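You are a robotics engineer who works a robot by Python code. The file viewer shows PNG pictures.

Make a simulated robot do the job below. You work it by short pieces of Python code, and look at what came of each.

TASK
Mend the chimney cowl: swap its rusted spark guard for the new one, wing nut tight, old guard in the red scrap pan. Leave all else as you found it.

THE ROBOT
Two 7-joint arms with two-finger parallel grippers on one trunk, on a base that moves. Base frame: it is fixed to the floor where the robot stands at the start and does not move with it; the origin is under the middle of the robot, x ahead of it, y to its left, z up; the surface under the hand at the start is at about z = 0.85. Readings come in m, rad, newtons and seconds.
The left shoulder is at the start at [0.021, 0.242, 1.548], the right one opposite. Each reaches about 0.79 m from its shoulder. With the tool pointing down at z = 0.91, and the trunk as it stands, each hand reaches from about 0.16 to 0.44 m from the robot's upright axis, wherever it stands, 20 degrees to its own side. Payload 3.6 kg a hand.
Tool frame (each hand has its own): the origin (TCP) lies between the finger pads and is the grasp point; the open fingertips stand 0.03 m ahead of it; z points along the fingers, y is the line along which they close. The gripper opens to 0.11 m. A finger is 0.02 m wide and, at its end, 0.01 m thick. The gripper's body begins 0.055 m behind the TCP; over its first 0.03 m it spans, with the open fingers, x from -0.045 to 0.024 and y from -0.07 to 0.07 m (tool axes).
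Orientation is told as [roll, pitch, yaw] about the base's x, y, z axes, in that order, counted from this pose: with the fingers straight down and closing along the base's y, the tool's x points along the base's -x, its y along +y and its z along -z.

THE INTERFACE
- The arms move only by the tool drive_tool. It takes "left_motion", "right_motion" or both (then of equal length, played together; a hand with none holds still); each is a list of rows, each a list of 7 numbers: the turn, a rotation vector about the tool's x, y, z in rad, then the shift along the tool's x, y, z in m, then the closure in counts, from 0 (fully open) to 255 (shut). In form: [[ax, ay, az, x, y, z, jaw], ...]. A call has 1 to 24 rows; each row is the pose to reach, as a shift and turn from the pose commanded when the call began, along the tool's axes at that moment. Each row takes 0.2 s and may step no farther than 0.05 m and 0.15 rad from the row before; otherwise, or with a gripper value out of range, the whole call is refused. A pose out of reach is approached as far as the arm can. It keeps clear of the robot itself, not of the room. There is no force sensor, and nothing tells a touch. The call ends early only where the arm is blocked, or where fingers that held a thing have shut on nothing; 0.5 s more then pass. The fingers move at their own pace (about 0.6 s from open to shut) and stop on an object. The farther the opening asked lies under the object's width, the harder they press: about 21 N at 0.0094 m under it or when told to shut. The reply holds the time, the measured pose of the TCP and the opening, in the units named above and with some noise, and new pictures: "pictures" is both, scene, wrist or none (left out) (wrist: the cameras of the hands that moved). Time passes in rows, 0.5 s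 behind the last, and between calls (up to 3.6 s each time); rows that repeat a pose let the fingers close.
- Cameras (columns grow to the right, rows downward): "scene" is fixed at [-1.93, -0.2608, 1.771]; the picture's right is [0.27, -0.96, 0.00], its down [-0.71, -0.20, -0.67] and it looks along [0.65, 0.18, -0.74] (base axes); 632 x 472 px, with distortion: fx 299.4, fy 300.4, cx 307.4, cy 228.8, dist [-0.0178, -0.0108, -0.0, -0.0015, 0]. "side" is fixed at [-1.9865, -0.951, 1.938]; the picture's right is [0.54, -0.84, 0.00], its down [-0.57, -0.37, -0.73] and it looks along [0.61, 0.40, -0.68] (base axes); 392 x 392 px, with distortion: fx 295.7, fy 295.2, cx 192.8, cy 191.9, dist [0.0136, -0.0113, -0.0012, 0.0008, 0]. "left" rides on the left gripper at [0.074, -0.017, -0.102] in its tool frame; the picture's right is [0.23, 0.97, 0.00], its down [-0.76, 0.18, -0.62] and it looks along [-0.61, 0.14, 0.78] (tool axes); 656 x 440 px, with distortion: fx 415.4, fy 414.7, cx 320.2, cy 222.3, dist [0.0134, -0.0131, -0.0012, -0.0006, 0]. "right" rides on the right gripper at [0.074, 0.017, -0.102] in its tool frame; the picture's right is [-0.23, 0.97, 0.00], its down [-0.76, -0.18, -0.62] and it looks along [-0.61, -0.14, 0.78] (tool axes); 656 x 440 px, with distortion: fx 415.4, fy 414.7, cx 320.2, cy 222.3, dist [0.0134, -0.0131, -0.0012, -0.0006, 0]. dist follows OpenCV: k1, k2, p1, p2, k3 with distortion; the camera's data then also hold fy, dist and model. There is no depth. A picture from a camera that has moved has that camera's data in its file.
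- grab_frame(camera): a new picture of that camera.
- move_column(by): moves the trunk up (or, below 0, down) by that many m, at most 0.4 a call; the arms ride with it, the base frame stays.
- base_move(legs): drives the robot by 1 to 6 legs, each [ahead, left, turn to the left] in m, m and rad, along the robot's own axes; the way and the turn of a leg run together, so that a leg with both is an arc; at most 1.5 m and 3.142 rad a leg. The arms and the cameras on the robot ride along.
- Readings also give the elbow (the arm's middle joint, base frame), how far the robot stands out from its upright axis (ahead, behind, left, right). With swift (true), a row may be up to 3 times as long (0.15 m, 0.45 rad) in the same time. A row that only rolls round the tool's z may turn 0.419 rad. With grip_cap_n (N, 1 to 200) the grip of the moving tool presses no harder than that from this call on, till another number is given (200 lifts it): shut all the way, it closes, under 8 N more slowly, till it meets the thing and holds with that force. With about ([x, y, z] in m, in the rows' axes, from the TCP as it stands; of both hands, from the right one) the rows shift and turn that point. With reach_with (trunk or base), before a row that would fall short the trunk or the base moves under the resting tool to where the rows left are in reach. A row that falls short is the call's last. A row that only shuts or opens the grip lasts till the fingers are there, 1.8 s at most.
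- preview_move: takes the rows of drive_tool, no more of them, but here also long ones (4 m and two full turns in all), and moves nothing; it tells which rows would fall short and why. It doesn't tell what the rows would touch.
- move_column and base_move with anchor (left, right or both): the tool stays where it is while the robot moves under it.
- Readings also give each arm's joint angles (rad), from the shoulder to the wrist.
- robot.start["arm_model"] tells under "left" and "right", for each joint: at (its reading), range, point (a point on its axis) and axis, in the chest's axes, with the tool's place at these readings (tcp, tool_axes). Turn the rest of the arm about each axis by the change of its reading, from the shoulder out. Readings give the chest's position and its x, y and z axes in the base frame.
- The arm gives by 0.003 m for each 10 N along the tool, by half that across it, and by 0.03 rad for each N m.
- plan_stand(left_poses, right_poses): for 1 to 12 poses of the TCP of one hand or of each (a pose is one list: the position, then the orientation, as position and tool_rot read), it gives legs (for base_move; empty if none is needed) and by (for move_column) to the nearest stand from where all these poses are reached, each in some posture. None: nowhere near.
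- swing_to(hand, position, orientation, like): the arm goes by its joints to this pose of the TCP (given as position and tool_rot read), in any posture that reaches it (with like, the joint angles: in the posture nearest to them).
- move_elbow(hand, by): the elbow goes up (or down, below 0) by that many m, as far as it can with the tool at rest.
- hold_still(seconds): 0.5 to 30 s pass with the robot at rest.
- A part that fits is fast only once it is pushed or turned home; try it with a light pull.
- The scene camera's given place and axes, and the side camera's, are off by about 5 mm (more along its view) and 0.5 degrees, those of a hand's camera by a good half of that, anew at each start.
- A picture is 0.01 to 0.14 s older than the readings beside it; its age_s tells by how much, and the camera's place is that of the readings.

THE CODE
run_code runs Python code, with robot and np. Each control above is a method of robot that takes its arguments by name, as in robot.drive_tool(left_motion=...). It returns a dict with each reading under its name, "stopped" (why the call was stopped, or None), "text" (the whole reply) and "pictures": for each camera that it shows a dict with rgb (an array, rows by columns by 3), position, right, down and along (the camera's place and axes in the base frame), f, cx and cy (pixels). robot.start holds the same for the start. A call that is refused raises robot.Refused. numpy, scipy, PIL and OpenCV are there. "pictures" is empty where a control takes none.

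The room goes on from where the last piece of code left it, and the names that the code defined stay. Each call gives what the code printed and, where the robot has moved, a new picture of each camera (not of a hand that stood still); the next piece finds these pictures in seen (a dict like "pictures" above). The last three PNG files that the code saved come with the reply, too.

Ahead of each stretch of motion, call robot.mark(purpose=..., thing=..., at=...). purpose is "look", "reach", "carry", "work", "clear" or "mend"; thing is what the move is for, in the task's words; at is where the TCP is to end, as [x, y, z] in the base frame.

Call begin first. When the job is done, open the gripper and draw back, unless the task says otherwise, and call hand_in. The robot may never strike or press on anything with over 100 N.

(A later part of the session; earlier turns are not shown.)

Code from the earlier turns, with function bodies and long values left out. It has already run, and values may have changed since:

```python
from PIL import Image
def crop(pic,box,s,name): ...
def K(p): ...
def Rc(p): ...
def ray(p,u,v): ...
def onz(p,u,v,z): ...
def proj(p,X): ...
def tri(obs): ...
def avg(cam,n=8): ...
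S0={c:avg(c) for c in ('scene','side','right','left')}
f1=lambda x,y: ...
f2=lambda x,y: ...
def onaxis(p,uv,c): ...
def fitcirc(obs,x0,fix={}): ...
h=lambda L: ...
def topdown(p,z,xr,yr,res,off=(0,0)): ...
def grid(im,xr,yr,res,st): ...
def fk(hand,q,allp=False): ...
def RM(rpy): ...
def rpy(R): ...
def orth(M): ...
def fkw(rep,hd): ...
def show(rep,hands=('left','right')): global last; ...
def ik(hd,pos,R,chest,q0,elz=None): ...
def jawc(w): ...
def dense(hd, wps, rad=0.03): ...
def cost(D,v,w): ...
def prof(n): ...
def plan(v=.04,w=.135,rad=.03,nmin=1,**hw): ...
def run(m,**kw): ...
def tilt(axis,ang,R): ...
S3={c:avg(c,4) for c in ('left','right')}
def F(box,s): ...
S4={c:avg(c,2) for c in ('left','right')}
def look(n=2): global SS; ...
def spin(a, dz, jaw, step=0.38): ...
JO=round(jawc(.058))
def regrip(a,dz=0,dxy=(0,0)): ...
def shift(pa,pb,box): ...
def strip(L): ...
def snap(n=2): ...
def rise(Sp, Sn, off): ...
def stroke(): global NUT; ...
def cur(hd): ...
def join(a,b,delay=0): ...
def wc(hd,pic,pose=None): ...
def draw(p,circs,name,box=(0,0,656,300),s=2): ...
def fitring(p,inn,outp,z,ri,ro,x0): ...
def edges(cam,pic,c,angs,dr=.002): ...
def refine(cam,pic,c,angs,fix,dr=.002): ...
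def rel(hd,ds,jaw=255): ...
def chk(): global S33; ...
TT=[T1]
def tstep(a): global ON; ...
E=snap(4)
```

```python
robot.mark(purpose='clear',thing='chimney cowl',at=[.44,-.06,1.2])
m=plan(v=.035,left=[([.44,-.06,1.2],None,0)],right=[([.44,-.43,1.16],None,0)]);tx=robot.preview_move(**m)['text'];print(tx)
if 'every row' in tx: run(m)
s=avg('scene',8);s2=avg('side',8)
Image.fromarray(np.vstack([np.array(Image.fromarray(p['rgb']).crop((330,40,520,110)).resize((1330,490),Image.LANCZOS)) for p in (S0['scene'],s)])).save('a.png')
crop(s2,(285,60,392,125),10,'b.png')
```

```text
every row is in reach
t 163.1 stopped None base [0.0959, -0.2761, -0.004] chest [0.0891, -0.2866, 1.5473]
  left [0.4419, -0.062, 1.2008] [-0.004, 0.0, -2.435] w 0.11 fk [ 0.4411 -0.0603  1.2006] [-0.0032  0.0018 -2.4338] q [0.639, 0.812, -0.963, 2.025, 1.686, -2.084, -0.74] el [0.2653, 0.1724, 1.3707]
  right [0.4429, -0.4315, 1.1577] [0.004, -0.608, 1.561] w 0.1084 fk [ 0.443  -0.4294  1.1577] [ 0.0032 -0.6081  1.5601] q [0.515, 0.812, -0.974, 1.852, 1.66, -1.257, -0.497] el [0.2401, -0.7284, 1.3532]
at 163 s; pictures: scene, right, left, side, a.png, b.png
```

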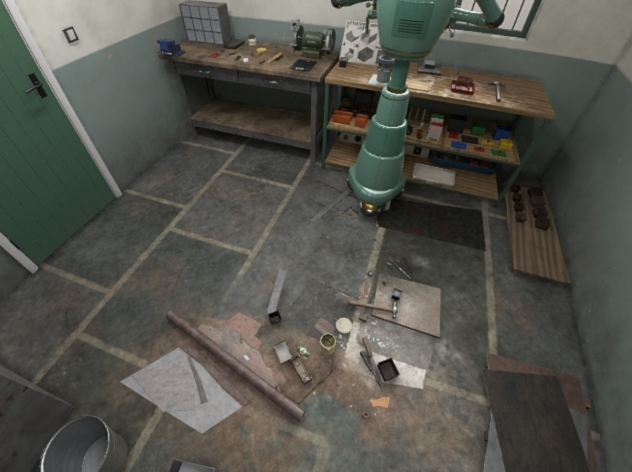

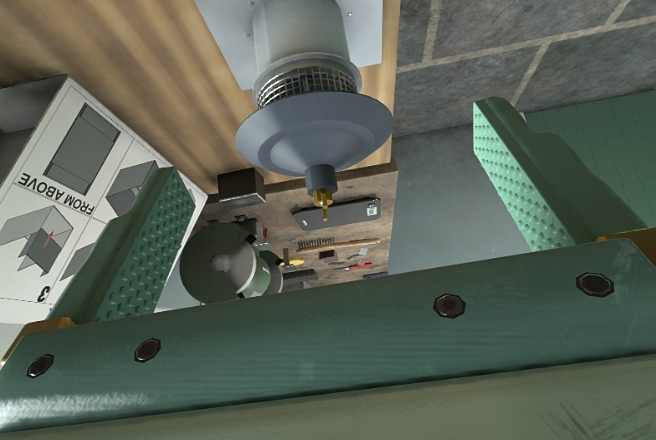

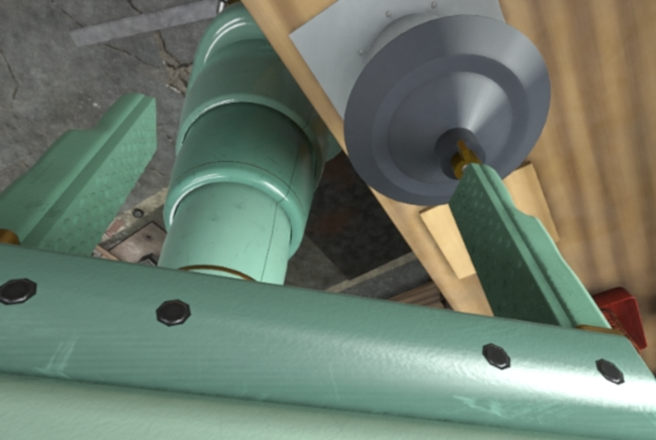

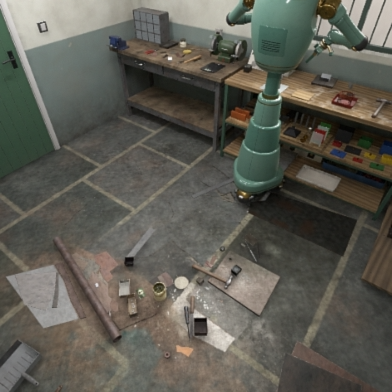

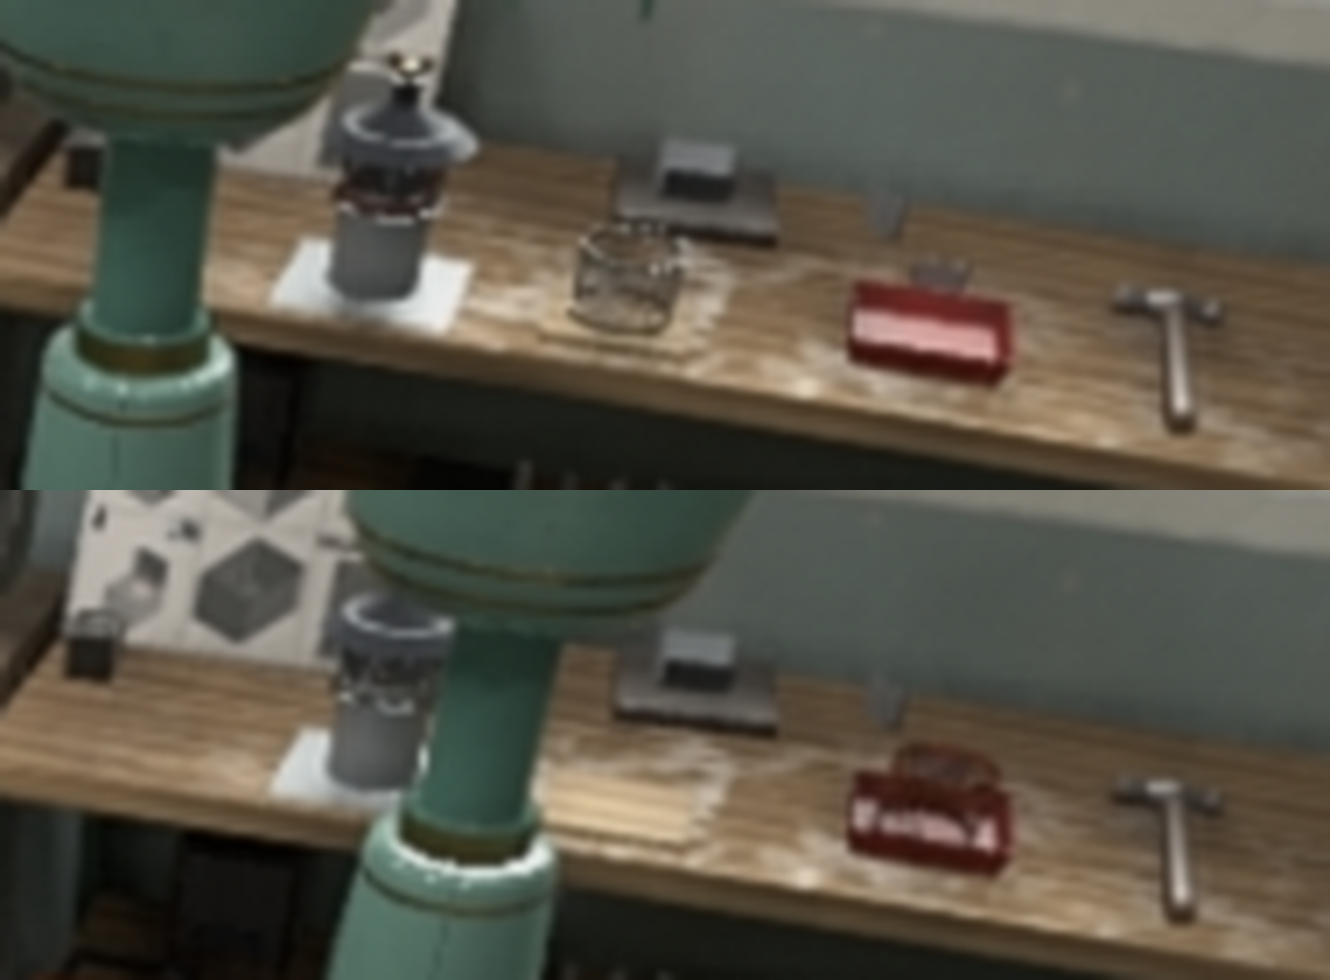

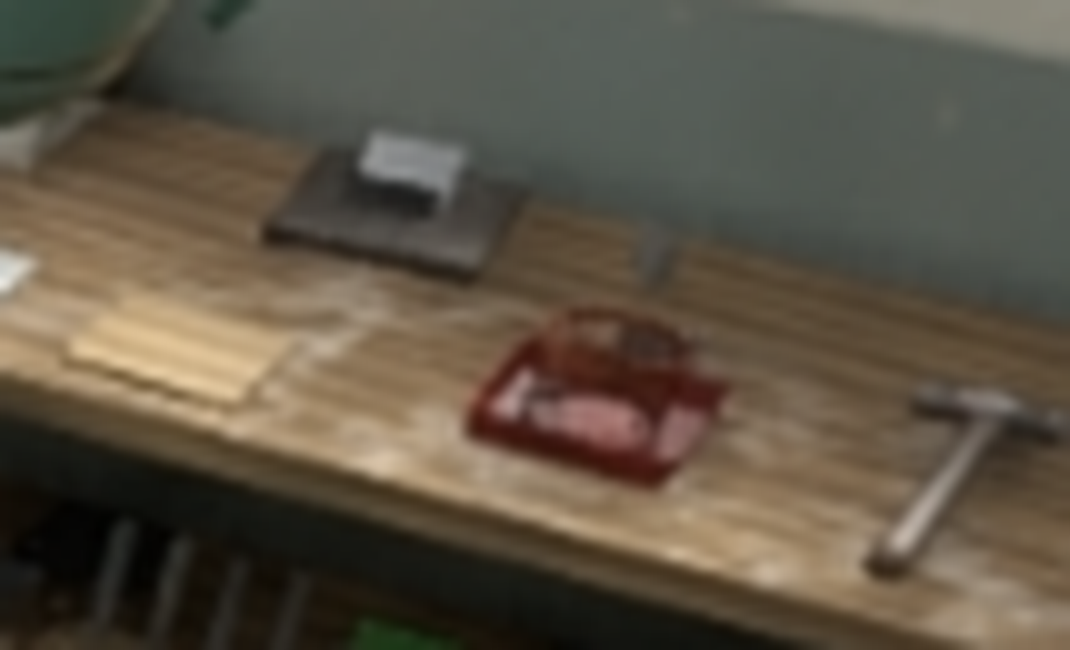

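Request:
hand_in()

```text
Handed in.
```

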